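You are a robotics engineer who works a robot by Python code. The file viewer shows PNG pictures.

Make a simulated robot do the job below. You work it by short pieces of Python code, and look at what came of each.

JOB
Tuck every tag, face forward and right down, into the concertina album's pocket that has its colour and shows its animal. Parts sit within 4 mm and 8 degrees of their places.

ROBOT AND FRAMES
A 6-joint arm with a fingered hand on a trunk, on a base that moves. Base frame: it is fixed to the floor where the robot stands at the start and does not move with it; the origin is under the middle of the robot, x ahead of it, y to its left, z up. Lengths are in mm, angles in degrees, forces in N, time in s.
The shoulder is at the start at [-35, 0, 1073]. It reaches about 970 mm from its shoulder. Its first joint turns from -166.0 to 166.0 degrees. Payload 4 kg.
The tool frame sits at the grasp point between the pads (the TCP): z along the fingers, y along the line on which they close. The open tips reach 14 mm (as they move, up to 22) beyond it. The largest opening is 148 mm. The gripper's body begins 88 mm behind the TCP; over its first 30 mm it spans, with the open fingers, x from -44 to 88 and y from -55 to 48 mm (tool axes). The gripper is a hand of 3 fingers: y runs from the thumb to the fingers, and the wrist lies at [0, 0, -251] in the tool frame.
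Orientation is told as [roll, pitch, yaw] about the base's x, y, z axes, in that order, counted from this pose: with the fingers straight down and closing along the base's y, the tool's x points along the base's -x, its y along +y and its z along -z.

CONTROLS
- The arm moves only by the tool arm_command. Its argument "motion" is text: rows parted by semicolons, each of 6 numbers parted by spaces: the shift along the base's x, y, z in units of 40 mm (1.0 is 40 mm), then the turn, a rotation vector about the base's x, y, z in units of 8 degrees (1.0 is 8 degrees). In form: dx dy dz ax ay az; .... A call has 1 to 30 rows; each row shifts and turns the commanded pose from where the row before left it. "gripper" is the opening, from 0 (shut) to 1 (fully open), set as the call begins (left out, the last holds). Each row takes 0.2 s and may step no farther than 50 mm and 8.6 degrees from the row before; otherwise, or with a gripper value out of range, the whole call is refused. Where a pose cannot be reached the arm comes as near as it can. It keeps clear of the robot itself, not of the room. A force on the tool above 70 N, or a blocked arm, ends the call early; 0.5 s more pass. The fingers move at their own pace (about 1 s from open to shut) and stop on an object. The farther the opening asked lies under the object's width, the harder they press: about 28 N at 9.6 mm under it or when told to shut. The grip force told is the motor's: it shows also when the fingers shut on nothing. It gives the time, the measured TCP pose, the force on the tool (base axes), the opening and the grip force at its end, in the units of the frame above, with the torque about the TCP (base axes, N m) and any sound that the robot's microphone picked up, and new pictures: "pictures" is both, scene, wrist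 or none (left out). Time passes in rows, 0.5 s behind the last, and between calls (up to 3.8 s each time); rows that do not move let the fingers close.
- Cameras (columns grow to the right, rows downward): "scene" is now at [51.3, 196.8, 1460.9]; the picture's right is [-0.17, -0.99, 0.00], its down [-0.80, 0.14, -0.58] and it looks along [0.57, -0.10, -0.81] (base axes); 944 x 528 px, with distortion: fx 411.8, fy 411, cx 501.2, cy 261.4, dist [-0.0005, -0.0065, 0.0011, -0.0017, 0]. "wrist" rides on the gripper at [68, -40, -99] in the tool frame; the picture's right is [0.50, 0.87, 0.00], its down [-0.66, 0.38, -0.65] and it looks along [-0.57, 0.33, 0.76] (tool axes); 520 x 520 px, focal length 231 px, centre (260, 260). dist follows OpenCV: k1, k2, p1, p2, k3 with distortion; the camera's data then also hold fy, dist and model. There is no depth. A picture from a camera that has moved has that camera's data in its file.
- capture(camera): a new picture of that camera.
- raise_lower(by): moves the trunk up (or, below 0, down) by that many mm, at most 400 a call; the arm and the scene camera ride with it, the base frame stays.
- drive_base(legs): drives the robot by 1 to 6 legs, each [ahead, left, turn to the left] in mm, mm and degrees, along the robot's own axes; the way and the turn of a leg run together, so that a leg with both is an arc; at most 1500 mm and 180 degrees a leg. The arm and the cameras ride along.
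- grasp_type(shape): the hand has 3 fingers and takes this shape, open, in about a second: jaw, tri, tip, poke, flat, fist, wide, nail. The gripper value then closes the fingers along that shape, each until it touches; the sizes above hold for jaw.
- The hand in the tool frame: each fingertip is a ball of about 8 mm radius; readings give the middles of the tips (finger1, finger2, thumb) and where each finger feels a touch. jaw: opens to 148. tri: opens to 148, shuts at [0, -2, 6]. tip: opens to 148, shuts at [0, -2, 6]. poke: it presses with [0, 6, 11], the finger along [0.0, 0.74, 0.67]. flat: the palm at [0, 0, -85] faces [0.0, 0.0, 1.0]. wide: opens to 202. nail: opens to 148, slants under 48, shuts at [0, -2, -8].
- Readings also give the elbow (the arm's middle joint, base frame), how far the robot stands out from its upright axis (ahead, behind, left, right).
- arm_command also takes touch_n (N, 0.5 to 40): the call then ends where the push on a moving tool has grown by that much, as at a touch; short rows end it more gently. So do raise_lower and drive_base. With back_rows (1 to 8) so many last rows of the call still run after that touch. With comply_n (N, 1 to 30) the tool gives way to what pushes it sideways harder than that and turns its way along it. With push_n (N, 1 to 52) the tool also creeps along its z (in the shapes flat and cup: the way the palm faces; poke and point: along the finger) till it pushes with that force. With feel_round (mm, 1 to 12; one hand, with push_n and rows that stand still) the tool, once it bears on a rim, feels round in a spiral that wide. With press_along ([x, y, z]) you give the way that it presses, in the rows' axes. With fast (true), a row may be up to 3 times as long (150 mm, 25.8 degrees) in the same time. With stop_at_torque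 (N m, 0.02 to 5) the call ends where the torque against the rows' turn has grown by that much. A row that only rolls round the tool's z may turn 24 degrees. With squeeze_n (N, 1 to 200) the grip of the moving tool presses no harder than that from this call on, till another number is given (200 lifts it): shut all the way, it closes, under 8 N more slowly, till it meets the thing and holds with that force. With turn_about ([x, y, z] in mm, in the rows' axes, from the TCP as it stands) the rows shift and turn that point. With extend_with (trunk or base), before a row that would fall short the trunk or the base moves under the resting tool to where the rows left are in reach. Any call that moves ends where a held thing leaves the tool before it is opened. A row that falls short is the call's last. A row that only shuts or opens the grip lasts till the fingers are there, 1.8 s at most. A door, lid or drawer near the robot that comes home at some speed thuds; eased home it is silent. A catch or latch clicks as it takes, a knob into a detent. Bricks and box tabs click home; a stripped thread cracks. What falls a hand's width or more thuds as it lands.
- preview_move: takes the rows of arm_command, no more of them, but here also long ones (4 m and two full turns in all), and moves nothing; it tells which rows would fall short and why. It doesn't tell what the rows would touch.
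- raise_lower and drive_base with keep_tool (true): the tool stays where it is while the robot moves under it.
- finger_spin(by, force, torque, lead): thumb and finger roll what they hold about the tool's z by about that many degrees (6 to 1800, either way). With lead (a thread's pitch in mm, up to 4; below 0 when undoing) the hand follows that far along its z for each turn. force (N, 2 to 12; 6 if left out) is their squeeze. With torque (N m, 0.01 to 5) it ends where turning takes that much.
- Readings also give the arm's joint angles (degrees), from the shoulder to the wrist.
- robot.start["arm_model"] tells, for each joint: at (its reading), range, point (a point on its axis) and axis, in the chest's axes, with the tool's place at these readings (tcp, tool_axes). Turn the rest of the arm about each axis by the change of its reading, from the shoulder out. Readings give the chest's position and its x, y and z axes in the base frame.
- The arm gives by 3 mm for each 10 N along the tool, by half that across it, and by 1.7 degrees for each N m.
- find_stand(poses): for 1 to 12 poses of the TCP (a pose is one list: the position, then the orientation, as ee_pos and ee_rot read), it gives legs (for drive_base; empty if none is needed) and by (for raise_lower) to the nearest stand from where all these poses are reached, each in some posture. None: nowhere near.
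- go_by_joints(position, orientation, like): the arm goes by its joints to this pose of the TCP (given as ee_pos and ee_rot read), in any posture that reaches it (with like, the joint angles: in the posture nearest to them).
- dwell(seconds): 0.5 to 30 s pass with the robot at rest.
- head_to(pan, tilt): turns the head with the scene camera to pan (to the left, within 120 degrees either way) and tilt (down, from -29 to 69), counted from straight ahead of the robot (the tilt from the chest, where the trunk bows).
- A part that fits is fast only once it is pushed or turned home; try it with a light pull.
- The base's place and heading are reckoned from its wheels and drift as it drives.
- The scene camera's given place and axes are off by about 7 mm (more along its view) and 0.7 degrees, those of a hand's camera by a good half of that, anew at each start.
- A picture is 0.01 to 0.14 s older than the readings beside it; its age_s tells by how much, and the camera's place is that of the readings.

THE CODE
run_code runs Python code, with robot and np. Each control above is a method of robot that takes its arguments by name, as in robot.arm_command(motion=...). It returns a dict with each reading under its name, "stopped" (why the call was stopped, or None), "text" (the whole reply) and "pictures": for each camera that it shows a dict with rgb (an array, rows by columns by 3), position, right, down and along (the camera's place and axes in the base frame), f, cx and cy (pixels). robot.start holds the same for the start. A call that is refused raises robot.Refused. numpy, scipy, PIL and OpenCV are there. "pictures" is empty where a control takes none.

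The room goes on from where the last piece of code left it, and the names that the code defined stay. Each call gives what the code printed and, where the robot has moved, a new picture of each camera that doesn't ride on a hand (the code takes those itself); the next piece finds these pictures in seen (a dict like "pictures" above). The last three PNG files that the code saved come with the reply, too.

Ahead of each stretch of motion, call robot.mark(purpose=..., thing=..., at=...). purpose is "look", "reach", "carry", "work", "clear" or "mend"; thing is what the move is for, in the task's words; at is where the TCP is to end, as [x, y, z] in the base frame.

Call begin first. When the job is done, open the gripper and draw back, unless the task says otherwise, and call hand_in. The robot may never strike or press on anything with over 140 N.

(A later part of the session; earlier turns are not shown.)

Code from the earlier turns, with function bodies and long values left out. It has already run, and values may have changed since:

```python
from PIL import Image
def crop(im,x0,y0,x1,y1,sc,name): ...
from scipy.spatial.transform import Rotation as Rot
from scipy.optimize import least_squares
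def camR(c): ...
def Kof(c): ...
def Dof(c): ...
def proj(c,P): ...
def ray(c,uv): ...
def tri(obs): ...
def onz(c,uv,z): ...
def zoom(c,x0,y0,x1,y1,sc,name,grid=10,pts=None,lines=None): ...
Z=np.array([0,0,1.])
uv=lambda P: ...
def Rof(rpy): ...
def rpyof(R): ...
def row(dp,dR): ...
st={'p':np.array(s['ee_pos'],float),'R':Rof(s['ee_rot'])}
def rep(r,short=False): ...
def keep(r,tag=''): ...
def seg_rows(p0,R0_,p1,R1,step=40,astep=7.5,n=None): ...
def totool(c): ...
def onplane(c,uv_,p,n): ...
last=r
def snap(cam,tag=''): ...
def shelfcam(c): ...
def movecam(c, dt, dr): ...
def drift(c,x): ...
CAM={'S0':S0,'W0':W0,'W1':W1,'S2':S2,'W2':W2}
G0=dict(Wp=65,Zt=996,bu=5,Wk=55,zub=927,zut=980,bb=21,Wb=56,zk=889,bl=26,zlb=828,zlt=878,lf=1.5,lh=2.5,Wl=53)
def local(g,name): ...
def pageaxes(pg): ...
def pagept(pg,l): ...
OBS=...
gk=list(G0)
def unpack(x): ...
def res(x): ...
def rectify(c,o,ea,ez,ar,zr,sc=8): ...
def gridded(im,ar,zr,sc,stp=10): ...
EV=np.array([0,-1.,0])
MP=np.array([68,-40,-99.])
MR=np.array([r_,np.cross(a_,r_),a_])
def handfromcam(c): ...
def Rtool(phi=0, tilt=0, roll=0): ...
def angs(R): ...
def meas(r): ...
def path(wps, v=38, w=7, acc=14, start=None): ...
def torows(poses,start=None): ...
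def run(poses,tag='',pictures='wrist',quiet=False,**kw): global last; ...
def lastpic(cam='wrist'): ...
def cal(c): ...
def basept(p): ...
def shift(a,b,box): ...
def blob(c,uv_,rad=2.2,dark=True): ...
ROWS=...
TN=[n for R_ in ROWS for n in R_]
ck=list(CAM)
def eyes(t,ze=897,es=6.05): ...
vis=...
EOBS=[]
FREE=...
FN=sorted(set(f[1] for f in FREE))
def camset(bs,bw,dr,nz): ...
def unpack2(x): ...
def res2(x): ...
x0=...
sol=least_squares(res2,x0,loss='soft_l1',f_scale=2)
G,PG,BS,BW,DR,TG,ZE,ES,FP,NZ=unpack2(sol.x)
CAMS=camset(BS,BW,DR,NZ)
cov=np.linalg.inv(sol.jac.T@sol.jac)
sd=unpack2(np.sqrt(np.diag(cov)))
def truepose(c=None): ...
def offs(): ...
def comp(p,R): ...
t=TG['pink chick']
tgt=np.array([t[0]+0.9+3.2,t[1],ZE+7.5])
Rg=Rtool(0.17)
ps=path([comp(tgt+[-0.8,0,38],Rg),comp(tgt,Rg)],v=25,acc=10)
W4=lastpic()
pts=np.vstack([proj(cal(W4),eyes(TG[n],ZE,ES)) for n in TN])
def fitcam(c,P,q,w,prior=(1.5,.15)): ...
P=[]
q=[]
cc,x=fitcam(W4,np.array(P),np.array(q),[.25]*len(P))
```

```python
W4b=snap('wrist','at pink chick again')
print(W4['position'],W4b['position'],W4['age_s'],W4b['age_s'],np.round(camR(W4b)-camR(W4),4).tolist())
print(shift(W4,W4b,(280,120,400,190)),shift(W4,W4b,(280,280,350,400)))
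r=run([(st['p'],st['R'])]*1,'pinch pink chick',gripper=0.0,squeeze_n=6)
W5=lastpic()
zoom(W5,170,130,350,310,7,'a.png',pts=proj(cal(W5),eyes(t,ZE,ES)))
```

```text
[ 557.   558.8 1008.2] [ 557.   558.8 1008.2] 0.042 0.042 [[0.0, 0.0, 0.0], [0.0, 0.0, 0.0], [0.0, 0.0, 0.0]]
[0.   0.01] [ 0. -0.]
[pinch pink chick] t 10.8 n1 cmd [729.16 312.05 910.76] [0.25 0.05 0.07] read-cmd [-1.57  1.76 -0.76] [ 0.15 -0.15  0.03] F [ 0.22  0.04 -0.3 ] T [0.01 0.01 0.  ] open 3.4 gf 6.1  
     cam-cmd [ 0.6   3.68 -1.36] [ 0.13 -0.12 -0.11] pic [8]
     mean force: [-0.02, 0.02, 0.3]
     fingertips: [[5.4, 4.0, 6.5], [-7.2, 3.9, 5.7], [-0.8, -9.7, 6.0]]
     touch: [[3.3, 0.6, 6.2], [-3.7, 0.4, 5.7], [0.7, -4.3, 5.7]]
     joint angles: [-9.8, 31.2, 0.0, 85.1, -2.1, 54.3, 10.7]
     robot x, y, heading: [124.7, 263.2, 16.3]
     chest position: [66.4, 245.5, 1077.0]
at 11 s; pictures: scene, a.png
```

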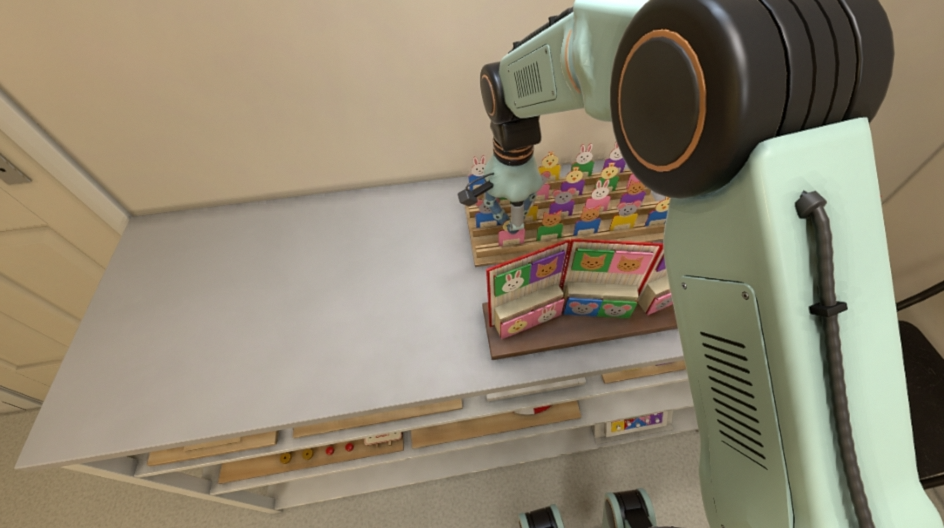

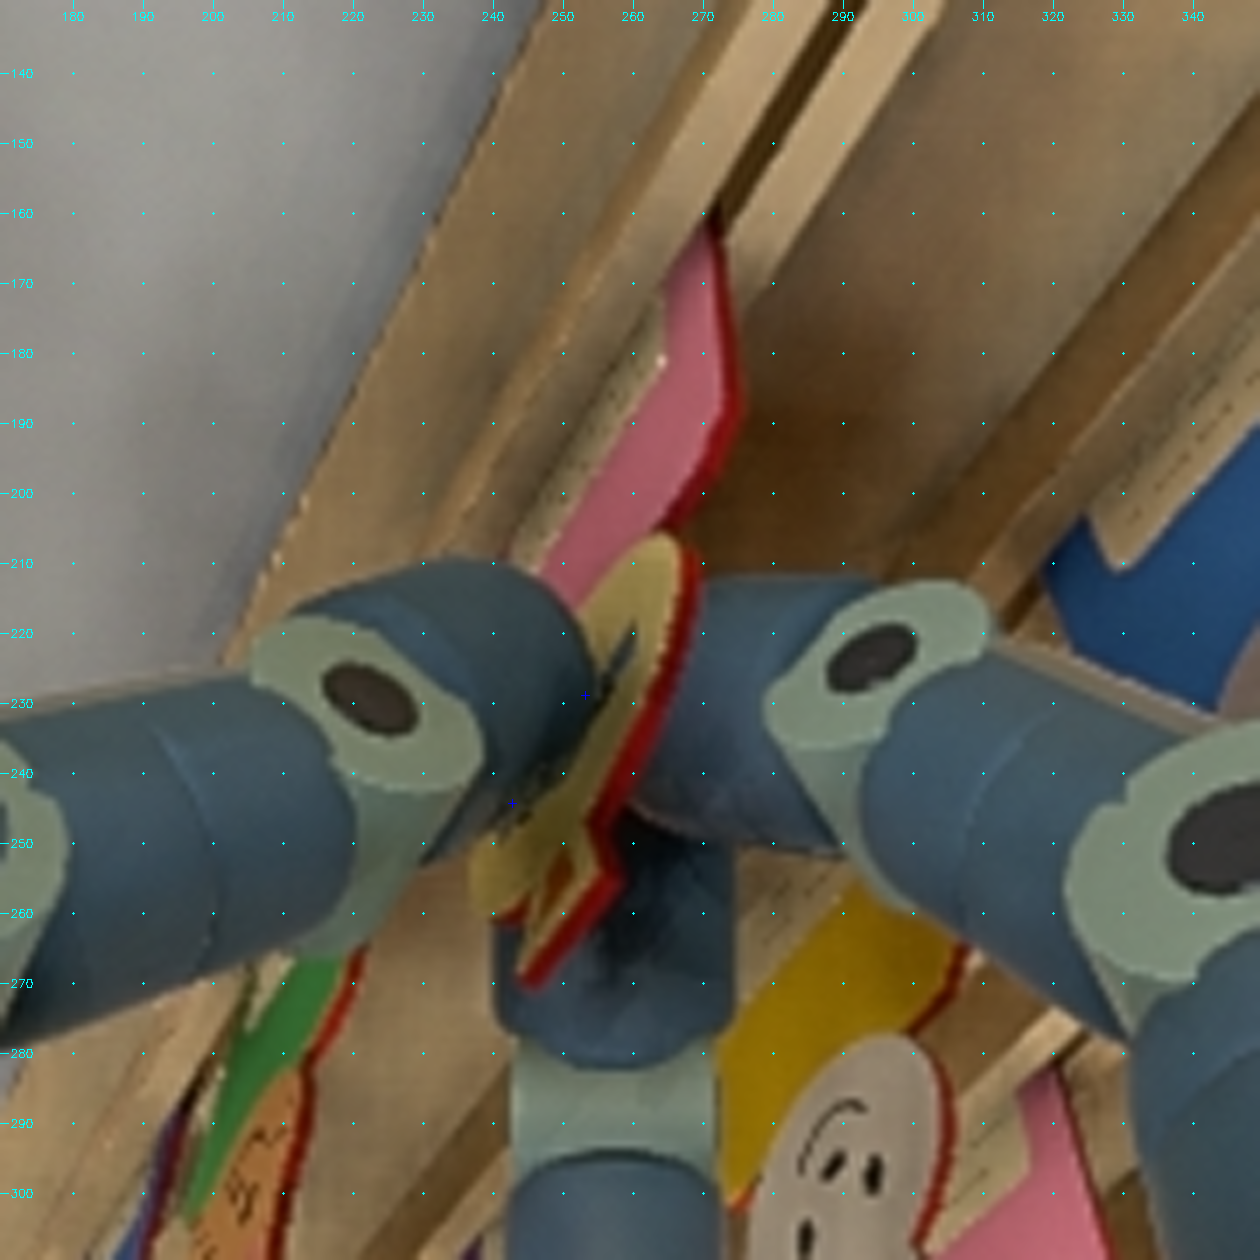

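```python
def toolcam(c):
    # calibrated wrist camera in the tool frame
    d=dict(c); d['position']=MP.copy(); d['right'],d['down'],d['along']=MR; return movecam(d,BW[:3],BW[3:])
T5=toolcam(W5); print(T5['position'])
nf=np.array([.5,-.866,0]); rf=np.array([.866,.5,0])
for nm,px,o in [('distal',(222.3,229.3),8),('knuckle',(153,247),9.5)]:
    print('thumb',nm,onplane(T5,px,[o,0,0],np.array([1.,0,0])))
for nm,px,o in [('distal',(294,223.5),8),('knuckle',(349,249),9.5)]:
    P=onplane(T5,px,nf*o,nf); print('f1',nm,P@rf,P[2])
zoom(W5,0,100,520,520,2.8,'a.png',grid=20,pts=proj(T5,np.array(last['fingertips'])))
```

```text
[ 65.51 -36.56 -96.52]
thumb distal [  8.   -22.47  -9.83]
thumb knuckle [  9.5  -43.39 -38.12]
f1 distal 24.02114927468949 -5.988022389490737
f1 knuckle 40.58733629352682 -36.95831558754248
at 11 s; pictures: a.png
```

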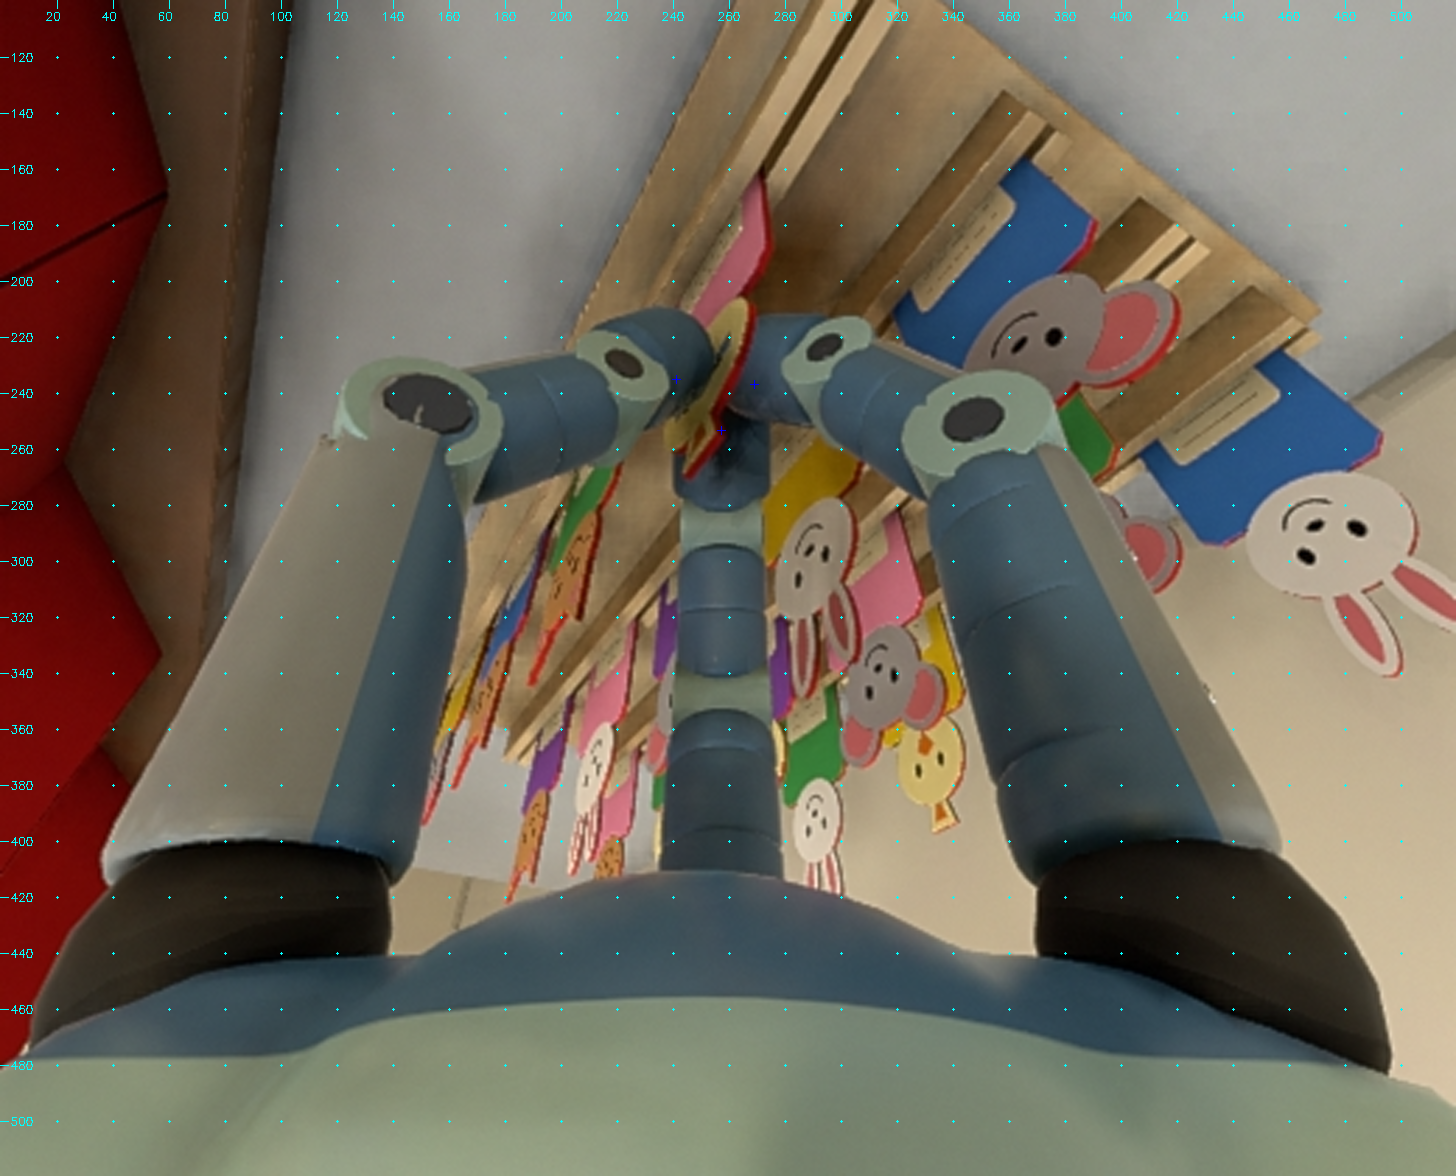

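```python
POCK={}
for i,pgn in enumerate([['green rabbit','purple cat','pink chick','pink rabbit'],['green cat','pink cat','blue mouse','green mouse'],['purple rabbit','blue cat','pink mouse','blue chick'],['yellow cat','blue rabbit','yellow rabbit','purple mouse'],['yellow mouse','yellow chick','purple chick','green chick']]):
    for j,n in enumerate(pgn): POCK[n]=(i,'u' if j<2 else 'l',-1 if j%2==0 else 1)
assert set(POCK)==set(TN)
INRACK=set(TN); PLACED=set()
TOPH={'chick':25,'mouse':25,'cat':28,'rabbit':37}   # top above the head's middle
def handspheres(r=9):
    out=[]; d=r-9
    for ang in (30,150,270):
        e=np.array([np.cos(np.radians(ang)),np.sin(np.radians(ang)),0])
        ch=[(r,6,9),(23.5+d*.95,-8,8),(42+d*1.1,-37.5,10.5),(41,-88,11)]
        for a,b in zip(ch[:-1],ch[1:]):
            for f in np.linspace(0,1,6):
                q=np.array(a)*(1-f)+np.array(b)*f; out.append(np.r_[e*q[0]+[0,0,q[1]],q[2]])
    for ang in range(0,360,20):
        for z in (-98,-125): out.append([38*np.cos(np.radians(ang)),38*np.sin(np.radians(ang)),z,10])
    out.append([72,-42,-104,22])
    return np.array(out)
def tagspheres(L=83.4):
    return np.array([[x,-3.4,z,1] for x in np.linspace(-24,24,7) for z in np.linspace(L-58,L-1,8)])
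def boxes(skip=None):
    B=[]  # name, origin, axes(rows), lo, hi
    for i,pg in enumerate(PG):
        o,e,n=pageaxes(pg); A=np.array([e,n,Z])
        B+=[('page%d'%i,o,A,[-64,-3,826],[64,0,G['Zt']]),('up%d'%i,o,A,[-55,0,G['zub']],[55,G['bu']+.5,984]),('uplip%d'%i,o,A,[-55,0,983],[55,7,988.5]),('blk%d'%i,o,A,[-55,0,830],[55,G['bb'],G['zk']]),('low%d'%i,o,A,[-55,0,830],[55,29,889.5])]
    for n_ in PLACED-{skip}:
        i,k,sd=POCK[n_]; o,e,n=pageaxes(PG[i]); b0,z0=(0,938) if k=='u' else (G['bb'],840)
        B.append((n_,o,np.array([e,n,Z]),[sd*27.3-24,b0,z0],[sd*27.3+24,b0+4,z0+71.5+TOPH[n_.split()[1]]]))
    for n_ in INRACK-{skip}:
        t_=TG[n_]; B.append((n_,np.array([t_[0],t_[1],0]),np.eye(3),[0,-24,826],[2,24,ZE-3.5+TOPH[n_.split()[1]]]))
    B.append(('wall',np.zeros(3),np.eye(3),[945,-2000,0],[1100,2000,3000])); B.append(('shelf',np.zeros(3),np.eye(3),[450,-330,0],[960,1000,828]))
    return B
def clearance(poses,sph,skip=None,sub=4,start=None):
    pp=[start or (st['p'],st['R'])]+list(poses); out=[]; B=boxes(skip)
    for (a,Ra),(b,Rb) in zip(pp[:-1],pp[1:]):
        best=(1e9,''); rv=Rot.from_matrix(Rb@Ra.T).as_rotvec()
        for f in np.linspace(1/sub,1,sub):
            C=a+(b-a)*f+sph[:,:3]@(Rot.from_rotvec(rv*f).as_matrix()@Ra).T
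            for nm,o,A,lo,hi in B:
                L=(C-o)@A.T; d=(np.linalg.norm(np.maximum(np.maximum(lo-L,L-hi),0),axis=1)-sph[:,3]).min()
                if d<best[0]: best=(round(float(d),1),nm)
        out.append(best)
    return out
def pocketpose(name,da,b,z,tilt,Bt,roll=0,dyaw=0):
    i,k,sd=POCK[name]; R=Rtool(PG[i][2]+dyaw,tilt,roll); return pagept(PG[i],[sd*27.3+da,b,z])-R@np.array(Bt,float),R
Bt=np.array([-.5,-3.4,83.4]); off=np.array([0,2.5,-1.5])
pe,Re=pocketpose('pink chick',0,31,912,10,Bt)
pm,Rm=pocketpose('pink chick',0,28,1010,9,Bt)
p0=st['p']
wps=[(p0+[0,0,32],st['R']),(p0+[-22,4,110],Rtool(2,1)),(np.array([620,332,1112.]),Rtool(9,4)),(pm-off,Rm),(pe-off,Re)]
ps=path(wps,v=40,acc=11)
for q,h,g in zip(ps,clearance(ps,handspheres(),'pink chick'),clearance(ps,tagspheres(),'pink chick')): print(q[0],angs(q[1]),h,g)
print(robot.preview_move(motion=torows(ps))['text'])
```

```text
[729.16 312.05 919.5 ] [0.25 0.05 0.07] (18.4, 'green cat') (1.5, 'shelf')
[729.16 312.05 939.16] [0.25 0.05 0.07] (22.0, 'green cat') (13.0, 'shelf')
[725.8  312.66 969.46] [0.52 0.2  0.06] (31.7, 'green cat') (21.1, 'green cat')
[ 713.18  314.95 1007.  ] [1.52 0.75 0.01] (52.6, 'green cat') (22.6, 'green cat')
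[ 695.97  318.56 1042.57] [ 2.92  1.4  -0.  ] (84.4, 'page0') (30.8, 'green cat')
[ 674.1   323.91 1075.24] [4.73 2.08 0.01] (91.0, 'page0') (61.1, 'green cat')
[ 646.07  329.46 1102.62] [7.01 3.   0.01] (96.1, 'page0') (64.0, 'page0')
[ 608.55  332.28 1111.56] [ 9.82  4.54 -0.  ] (95.3, 'page0') (39.3, 'page0')
[ 569.15  332.9  1106.69] [12.48  6.72  0.02] (89.0, 'page0') (20.8, 'page0')
[ 534.78  333.24 1091.5 ] [14.59  9.13  0.  ] (81.1, 'page0') (18.1, 'page0')
[ 531.92  332.92 1051.91] [14.59  9.78  0.  ] (48.1, 'page0') (22.2, 'uplip0')
[ 531.25  332.55 1022.43] [14.59  9.95 -0.  ] (30.8, 'page0') (25.1, 'up0')
[ 531.1   332.26 1003.87] [14.59 10.   -0.  ] (22.9, 'uplip0') (25.5, 'up0')
[531.08 332.13 996.22] [14.59 10.   -0.  ] (21.1, 'uplip0') (20.4, 'blk0')
every row is in reach
fingertips at the last pose, as now bent (base frame): [[419.0, 474.0, 990.0], [426.0, 463.0, 990.0], [410.0, 462.0, 988.0]]
at 11 s; pictures: scene
```

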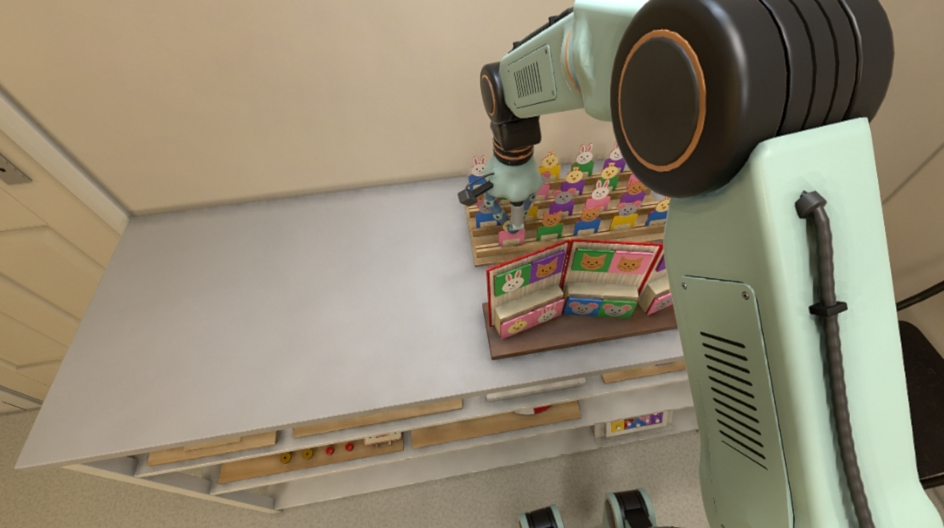

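```python
robot.mark(purpose='carry',thing='pink chick tag',at=basept(pe))
r=run(ps,'pink chick over pocket',pictures='both'); INRACK.discard('pink chick')
W6=lastpic()
zoom(W6,0,0,520,520,2.5,'a.png',grid=0)
zoom(W6,200,110,340,270,9,'b.png')
zoom(lastpic('scene'),460,220,620,360,8,'c.png')
```

```text
[pink chick over pocket] t 14.0 n14 cmd [531.08 332.13 996.22] [14.59 10.   -0.  ] read-cmd [-1.38  1.59 -3.42] [0.21 0.   0.  ] F [ 0.6 -0.8  0. ] T [-0.   -0.01 -0.01] open 2.1 gf 6.1  
     cam-cmd [-1.02  1.64 -1.11] [ 0.13 -0.01  0.19] pic [10]
     fingertips: [[5.4, 4.0, 6.5], [-5.7, 3.7, 5.9], [0.2, -9.2, 5.2]]
     touch: [-, -, [0.0, -4.2, 6.0]]
     joint angles: [-19.5, -5.7, 0.0, 128.4, -6.2, 38.3, 8.9]
     robot x, y, heading: [124.7, 263.2, 16.3]
     chest position: [66.5, 245.5, 1077.0]
at 14 s; pictures: scene, a.png, b.png, c.png
```

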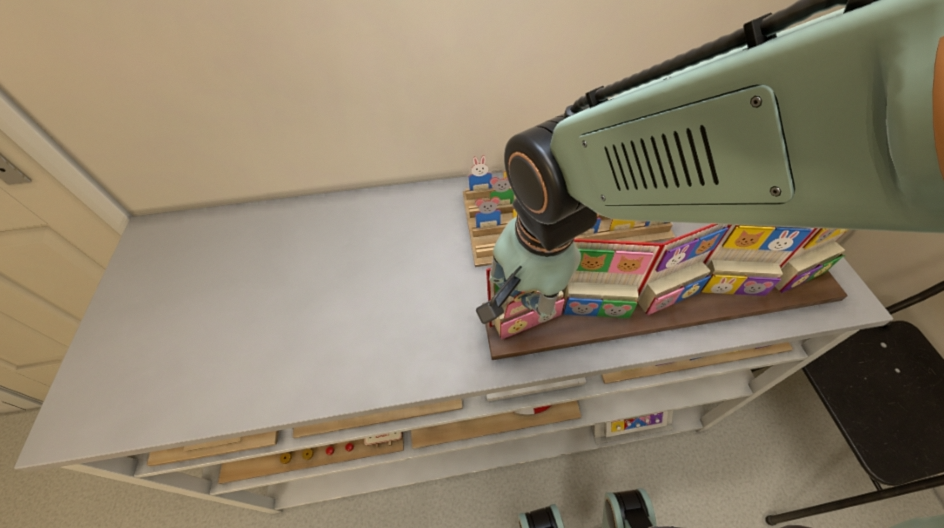

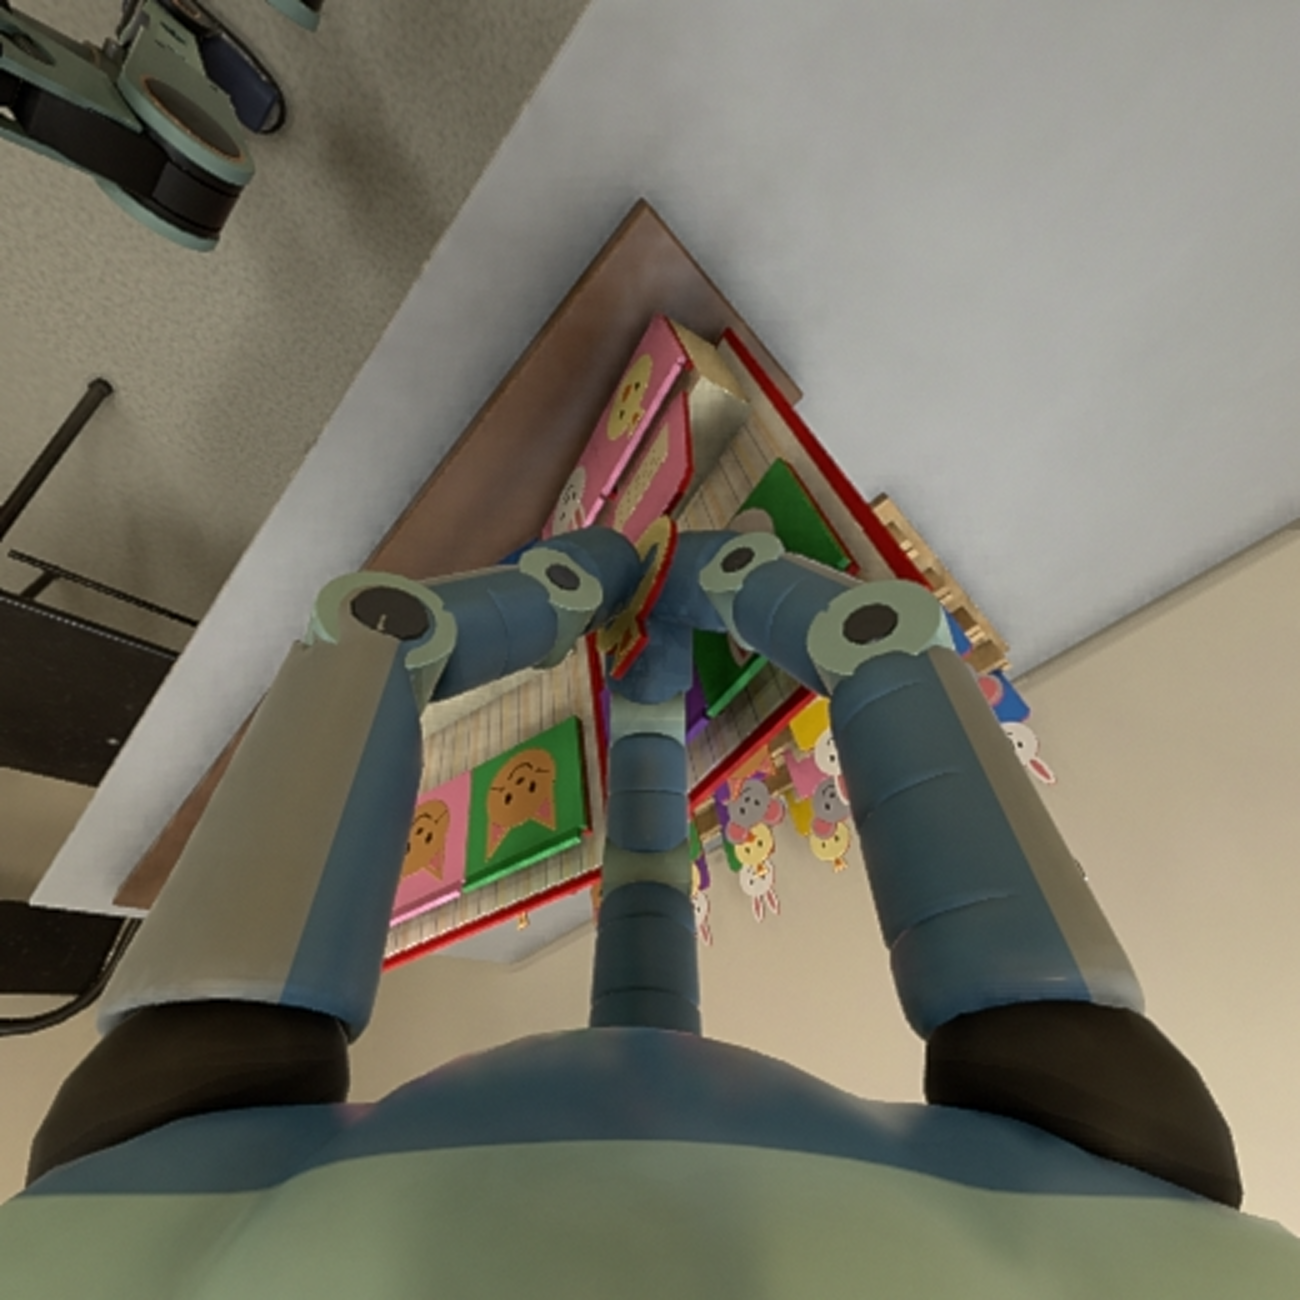

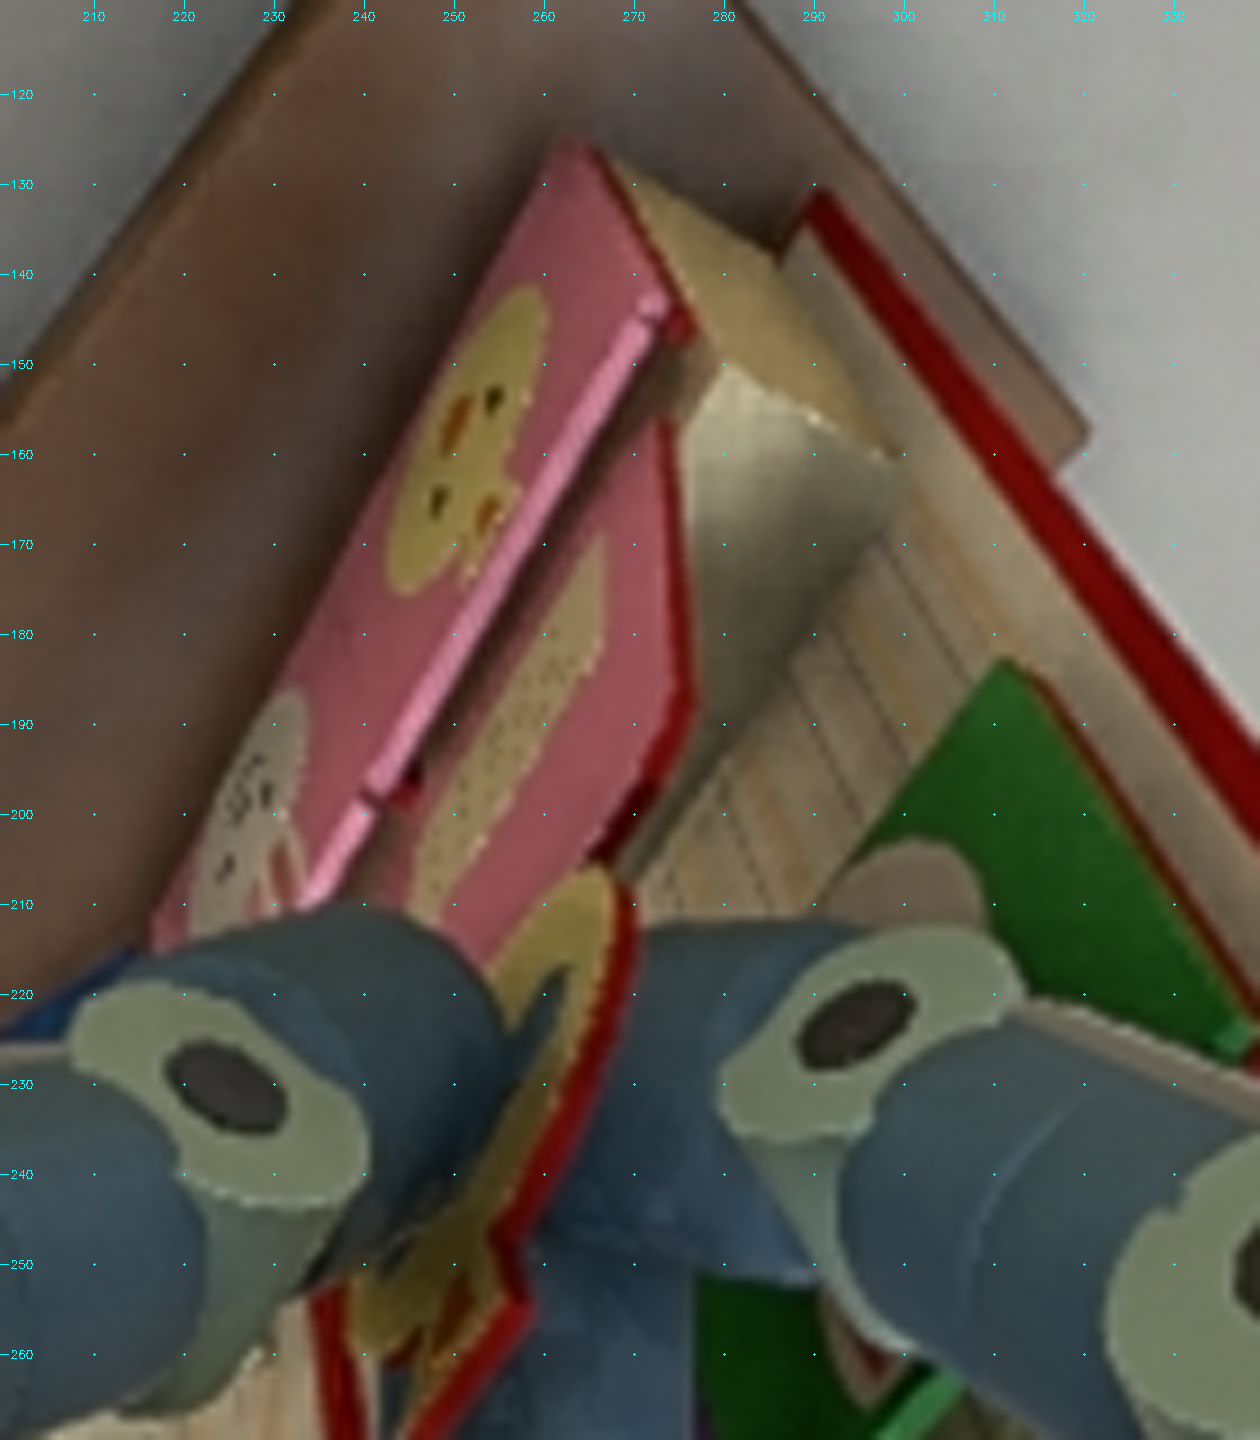

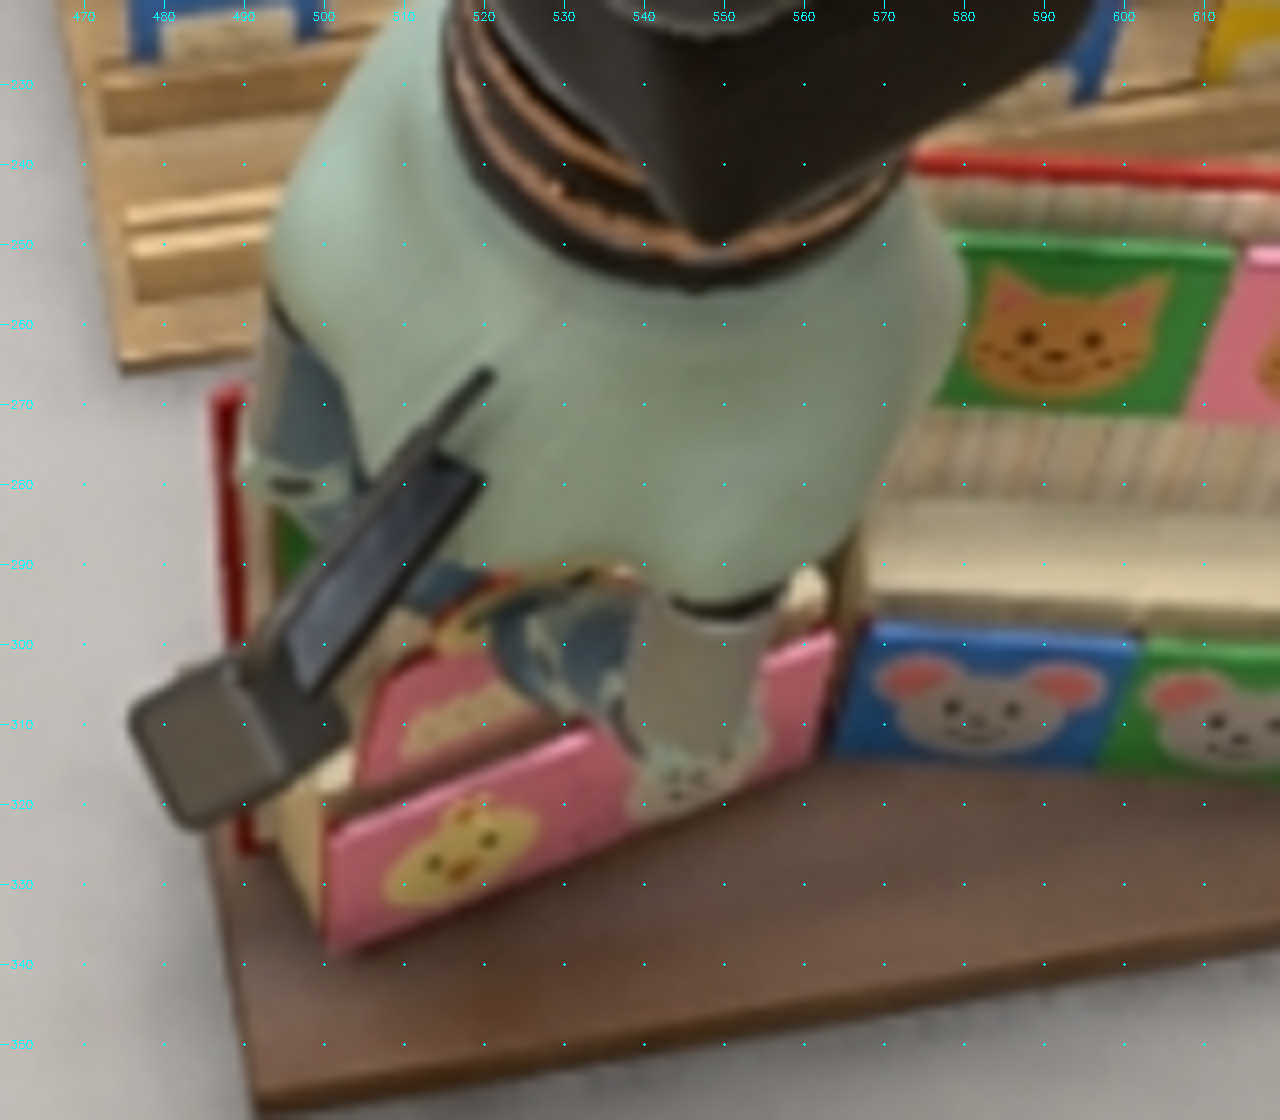

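```python
def albumlines(c,g,pg):
    L=[]
    f=lambda pts:proj(c,pagept(pg,np.array(pts,float)))
    L.append(f([[-g['Wb'],g['bb'],g['zk']],[g['Wb'],g['bb'],g['zk']],[g['Wb'],0,g['zk']],[-g['Wb'],0,g['zk']],[-g['Wb'],g['bb'],g['zk']]]))
    L.append(f([[-g['Wp'],0,830],[-g['Wp'],0,g['Zt']],[g['Wp'],0,g['Zt']],[g['Wp'],0,830]]))
    for b,z0,z1 in ((g['bu'],g['zub'],g['zut']),(g['bl'],g['zlb'],g['zlt'])):
        L.append(f([[-g['Wk'],b,z1],[-g['Wk'],b,z0],[g['Wk'],b,z0],[g['Wk'],b,z1]])); L.append(f([[-g['Wl'],b+g['lf'],z1+g['lh']],[g['Wl'],b+g['lf'],z1+g['lh']]]))
    return L
c6=cal(W6)
zoom(W6,225,115,345,235,11,'a.png',lines=albumlines(c6,G,PG[0]))
zoom(W6,255,115,305,175,22,'b.png',grid=5)
zoom(W6,150,275,285,395,10,'c.png')
```

```text
at 14 s; pictures: a.png, b.png, c.png
```

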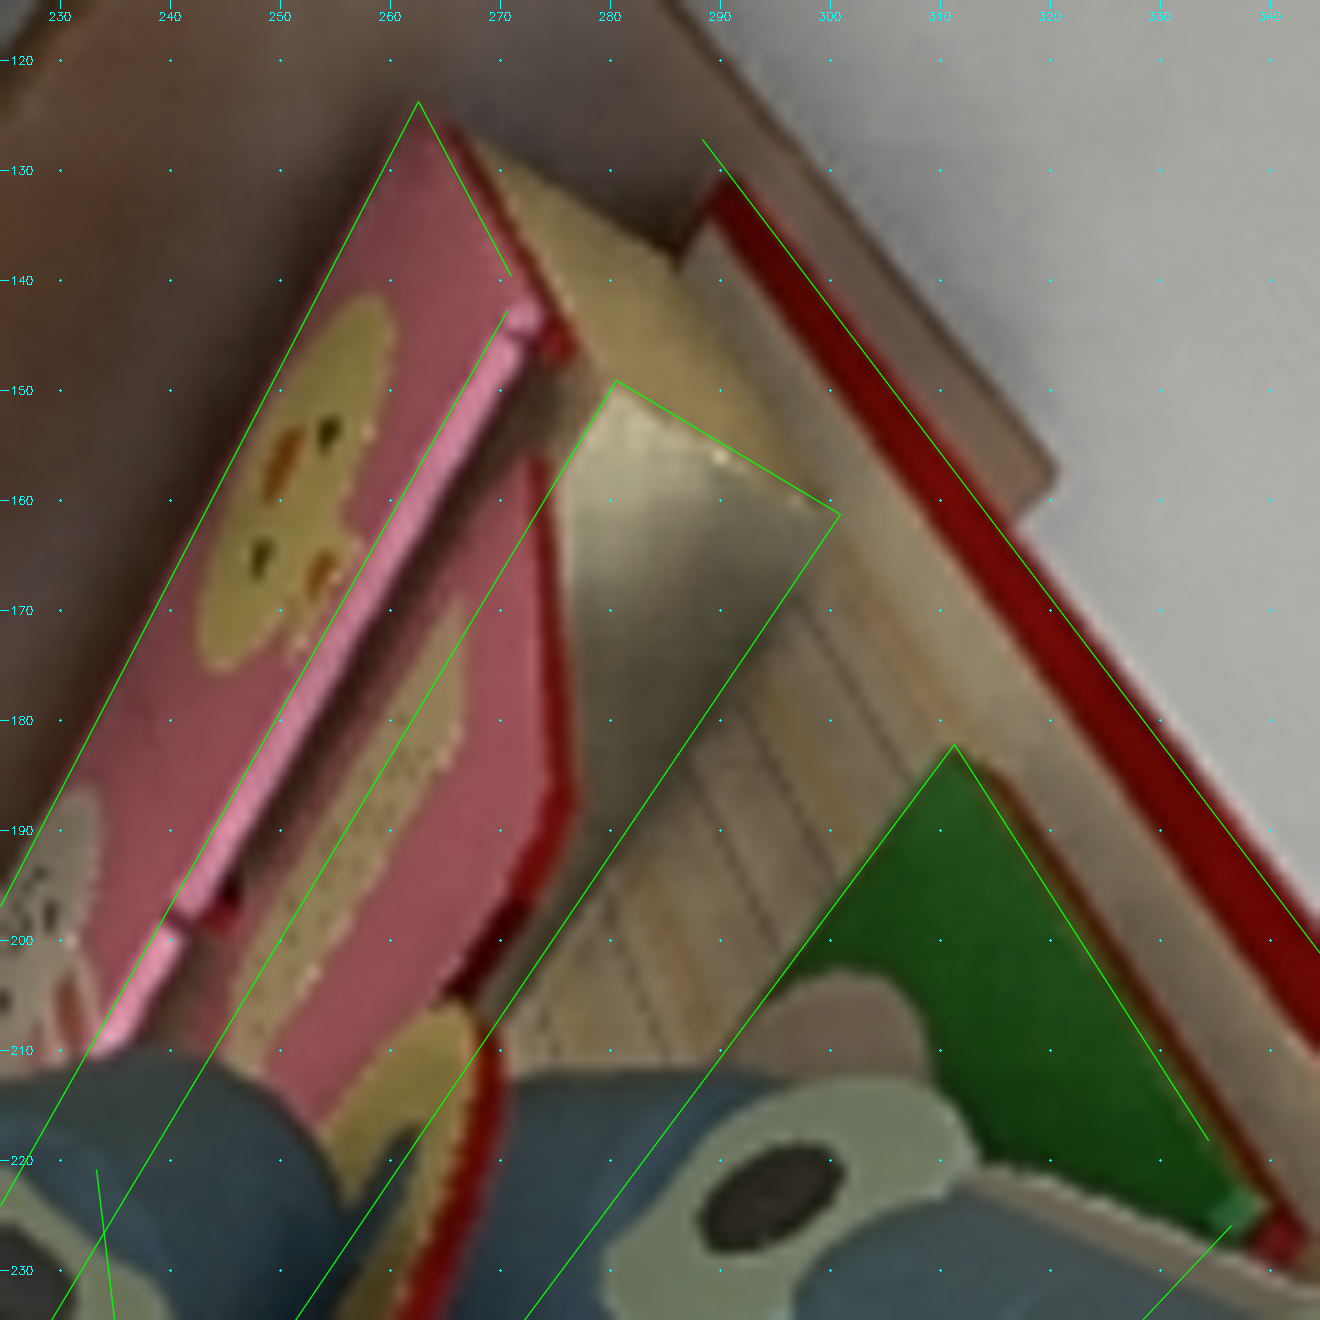

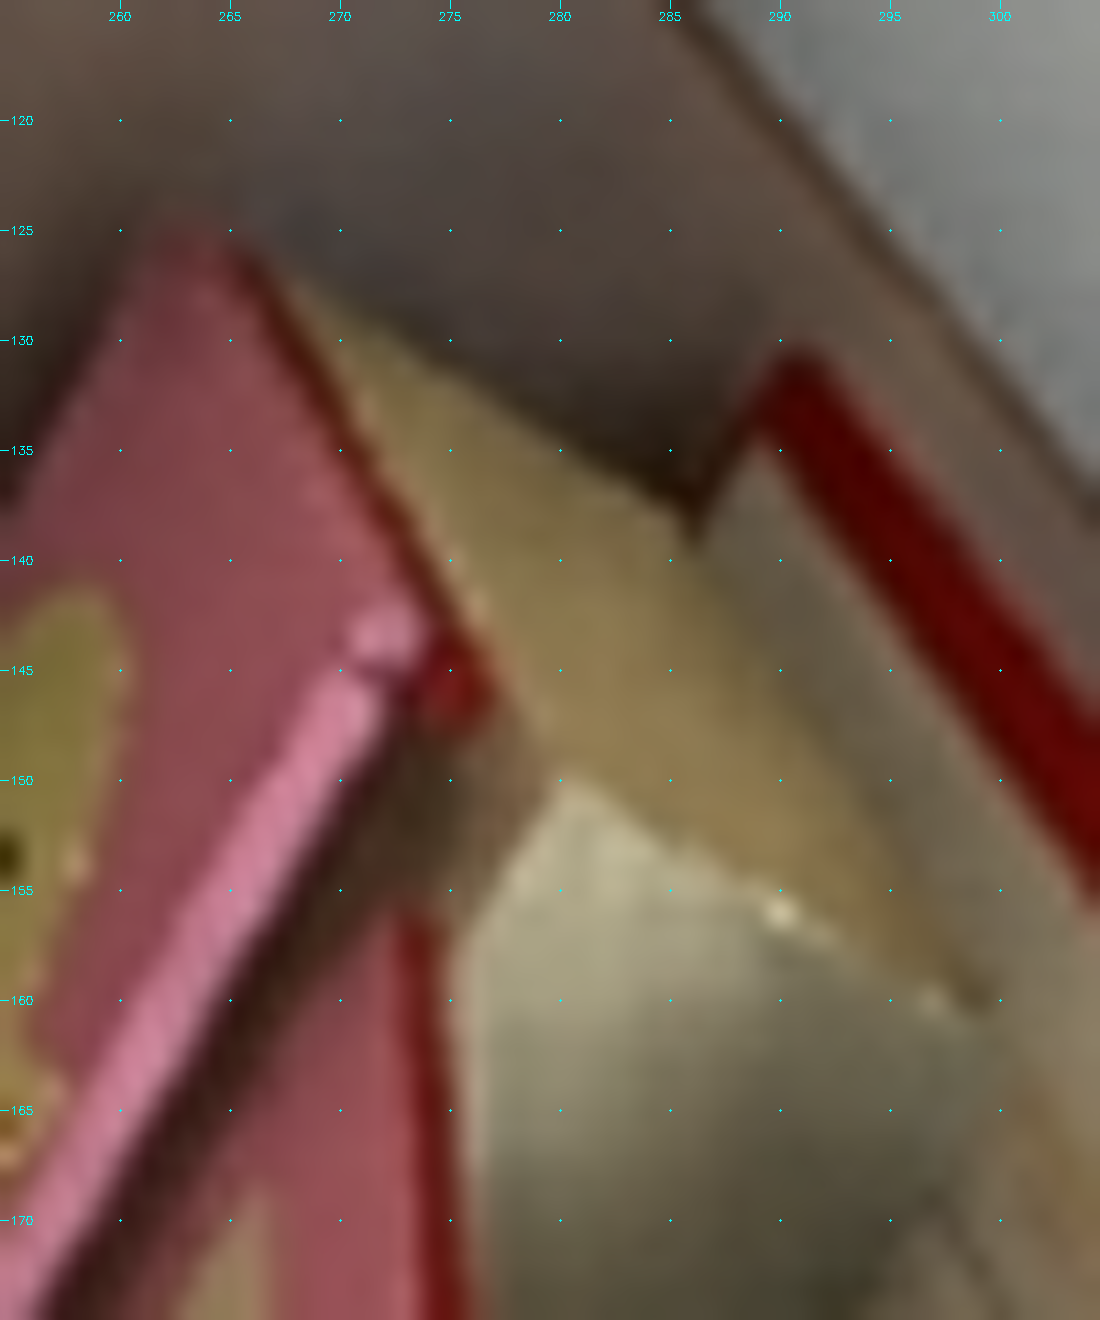

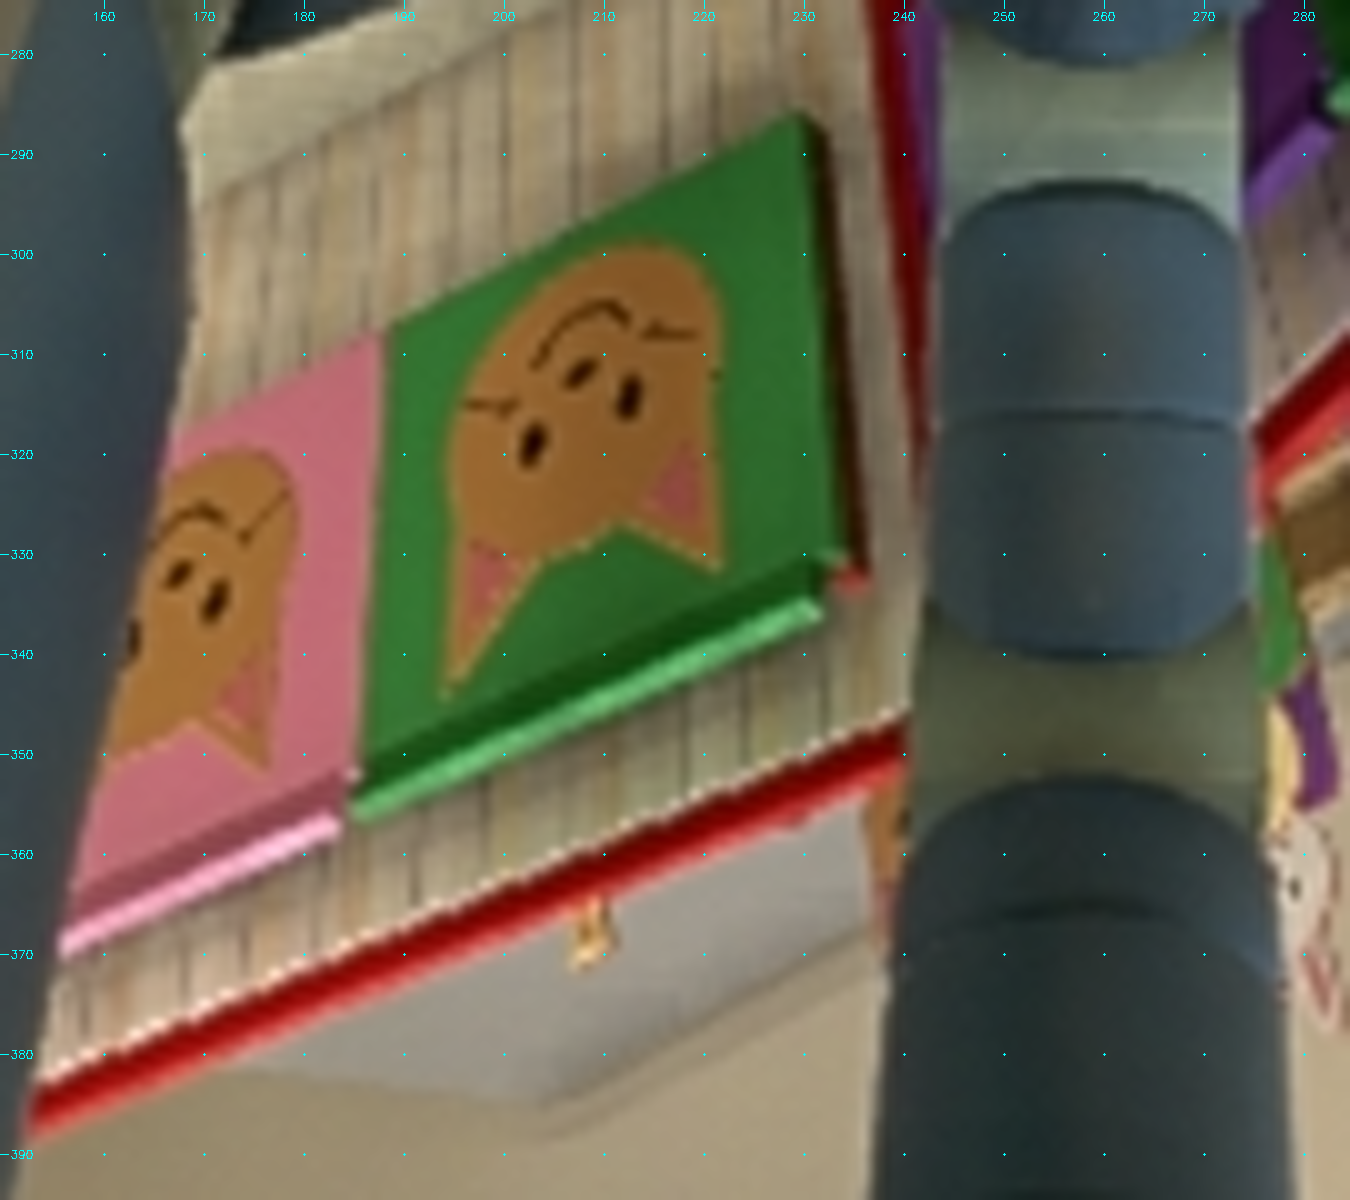

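```python
c4,_=fitcam(W4,np.array(P_:=[eyes(TG[n],ZE,ES)[j] for n in ['pink chick','yellow rabbit','pink mouse','green rabbit','yellow chick','blue rabbit','pink rabbit'] for j in (0,1)]),np.array([blob(W4,proj(cal(W4),e)[0]+[1.5,-.9],2.8) for e in P_]),[.25]*14)
rg=((-30,30),(-80,42))
def rect_tag(c,n,sc=9): return gridded(rectify(c,[TG[n][0],TG[n][1],ZE-3.5],EV,Z,*rg,sc),*rg,sc,5)
ims=[rect_tag(c4,'blue rabbit'),rect_tag(CAMS['W3'],'blue mouse'),rect_tag(CAMS['W2'],'pink chick')]
Image.fromarray(np.hstack(ims)).save('a.png')
ims=[rect_tag(CAMS['W2'],'yellow cat'),rect_tag(CAMS['W3'],'yellow chick'),rect_tag(c4,'pink chick')]
Image.fromarray(np.hstack(ims)).save('b.png')
import shutil,os
print(shutil.which('gcc'),os.cpu_count())
try:
    import numba; print('numba')
except Exception as e: print(e)
```

```text
None 2
No module named 'numba'
at 14 s; pictures: a.png, b.png
```

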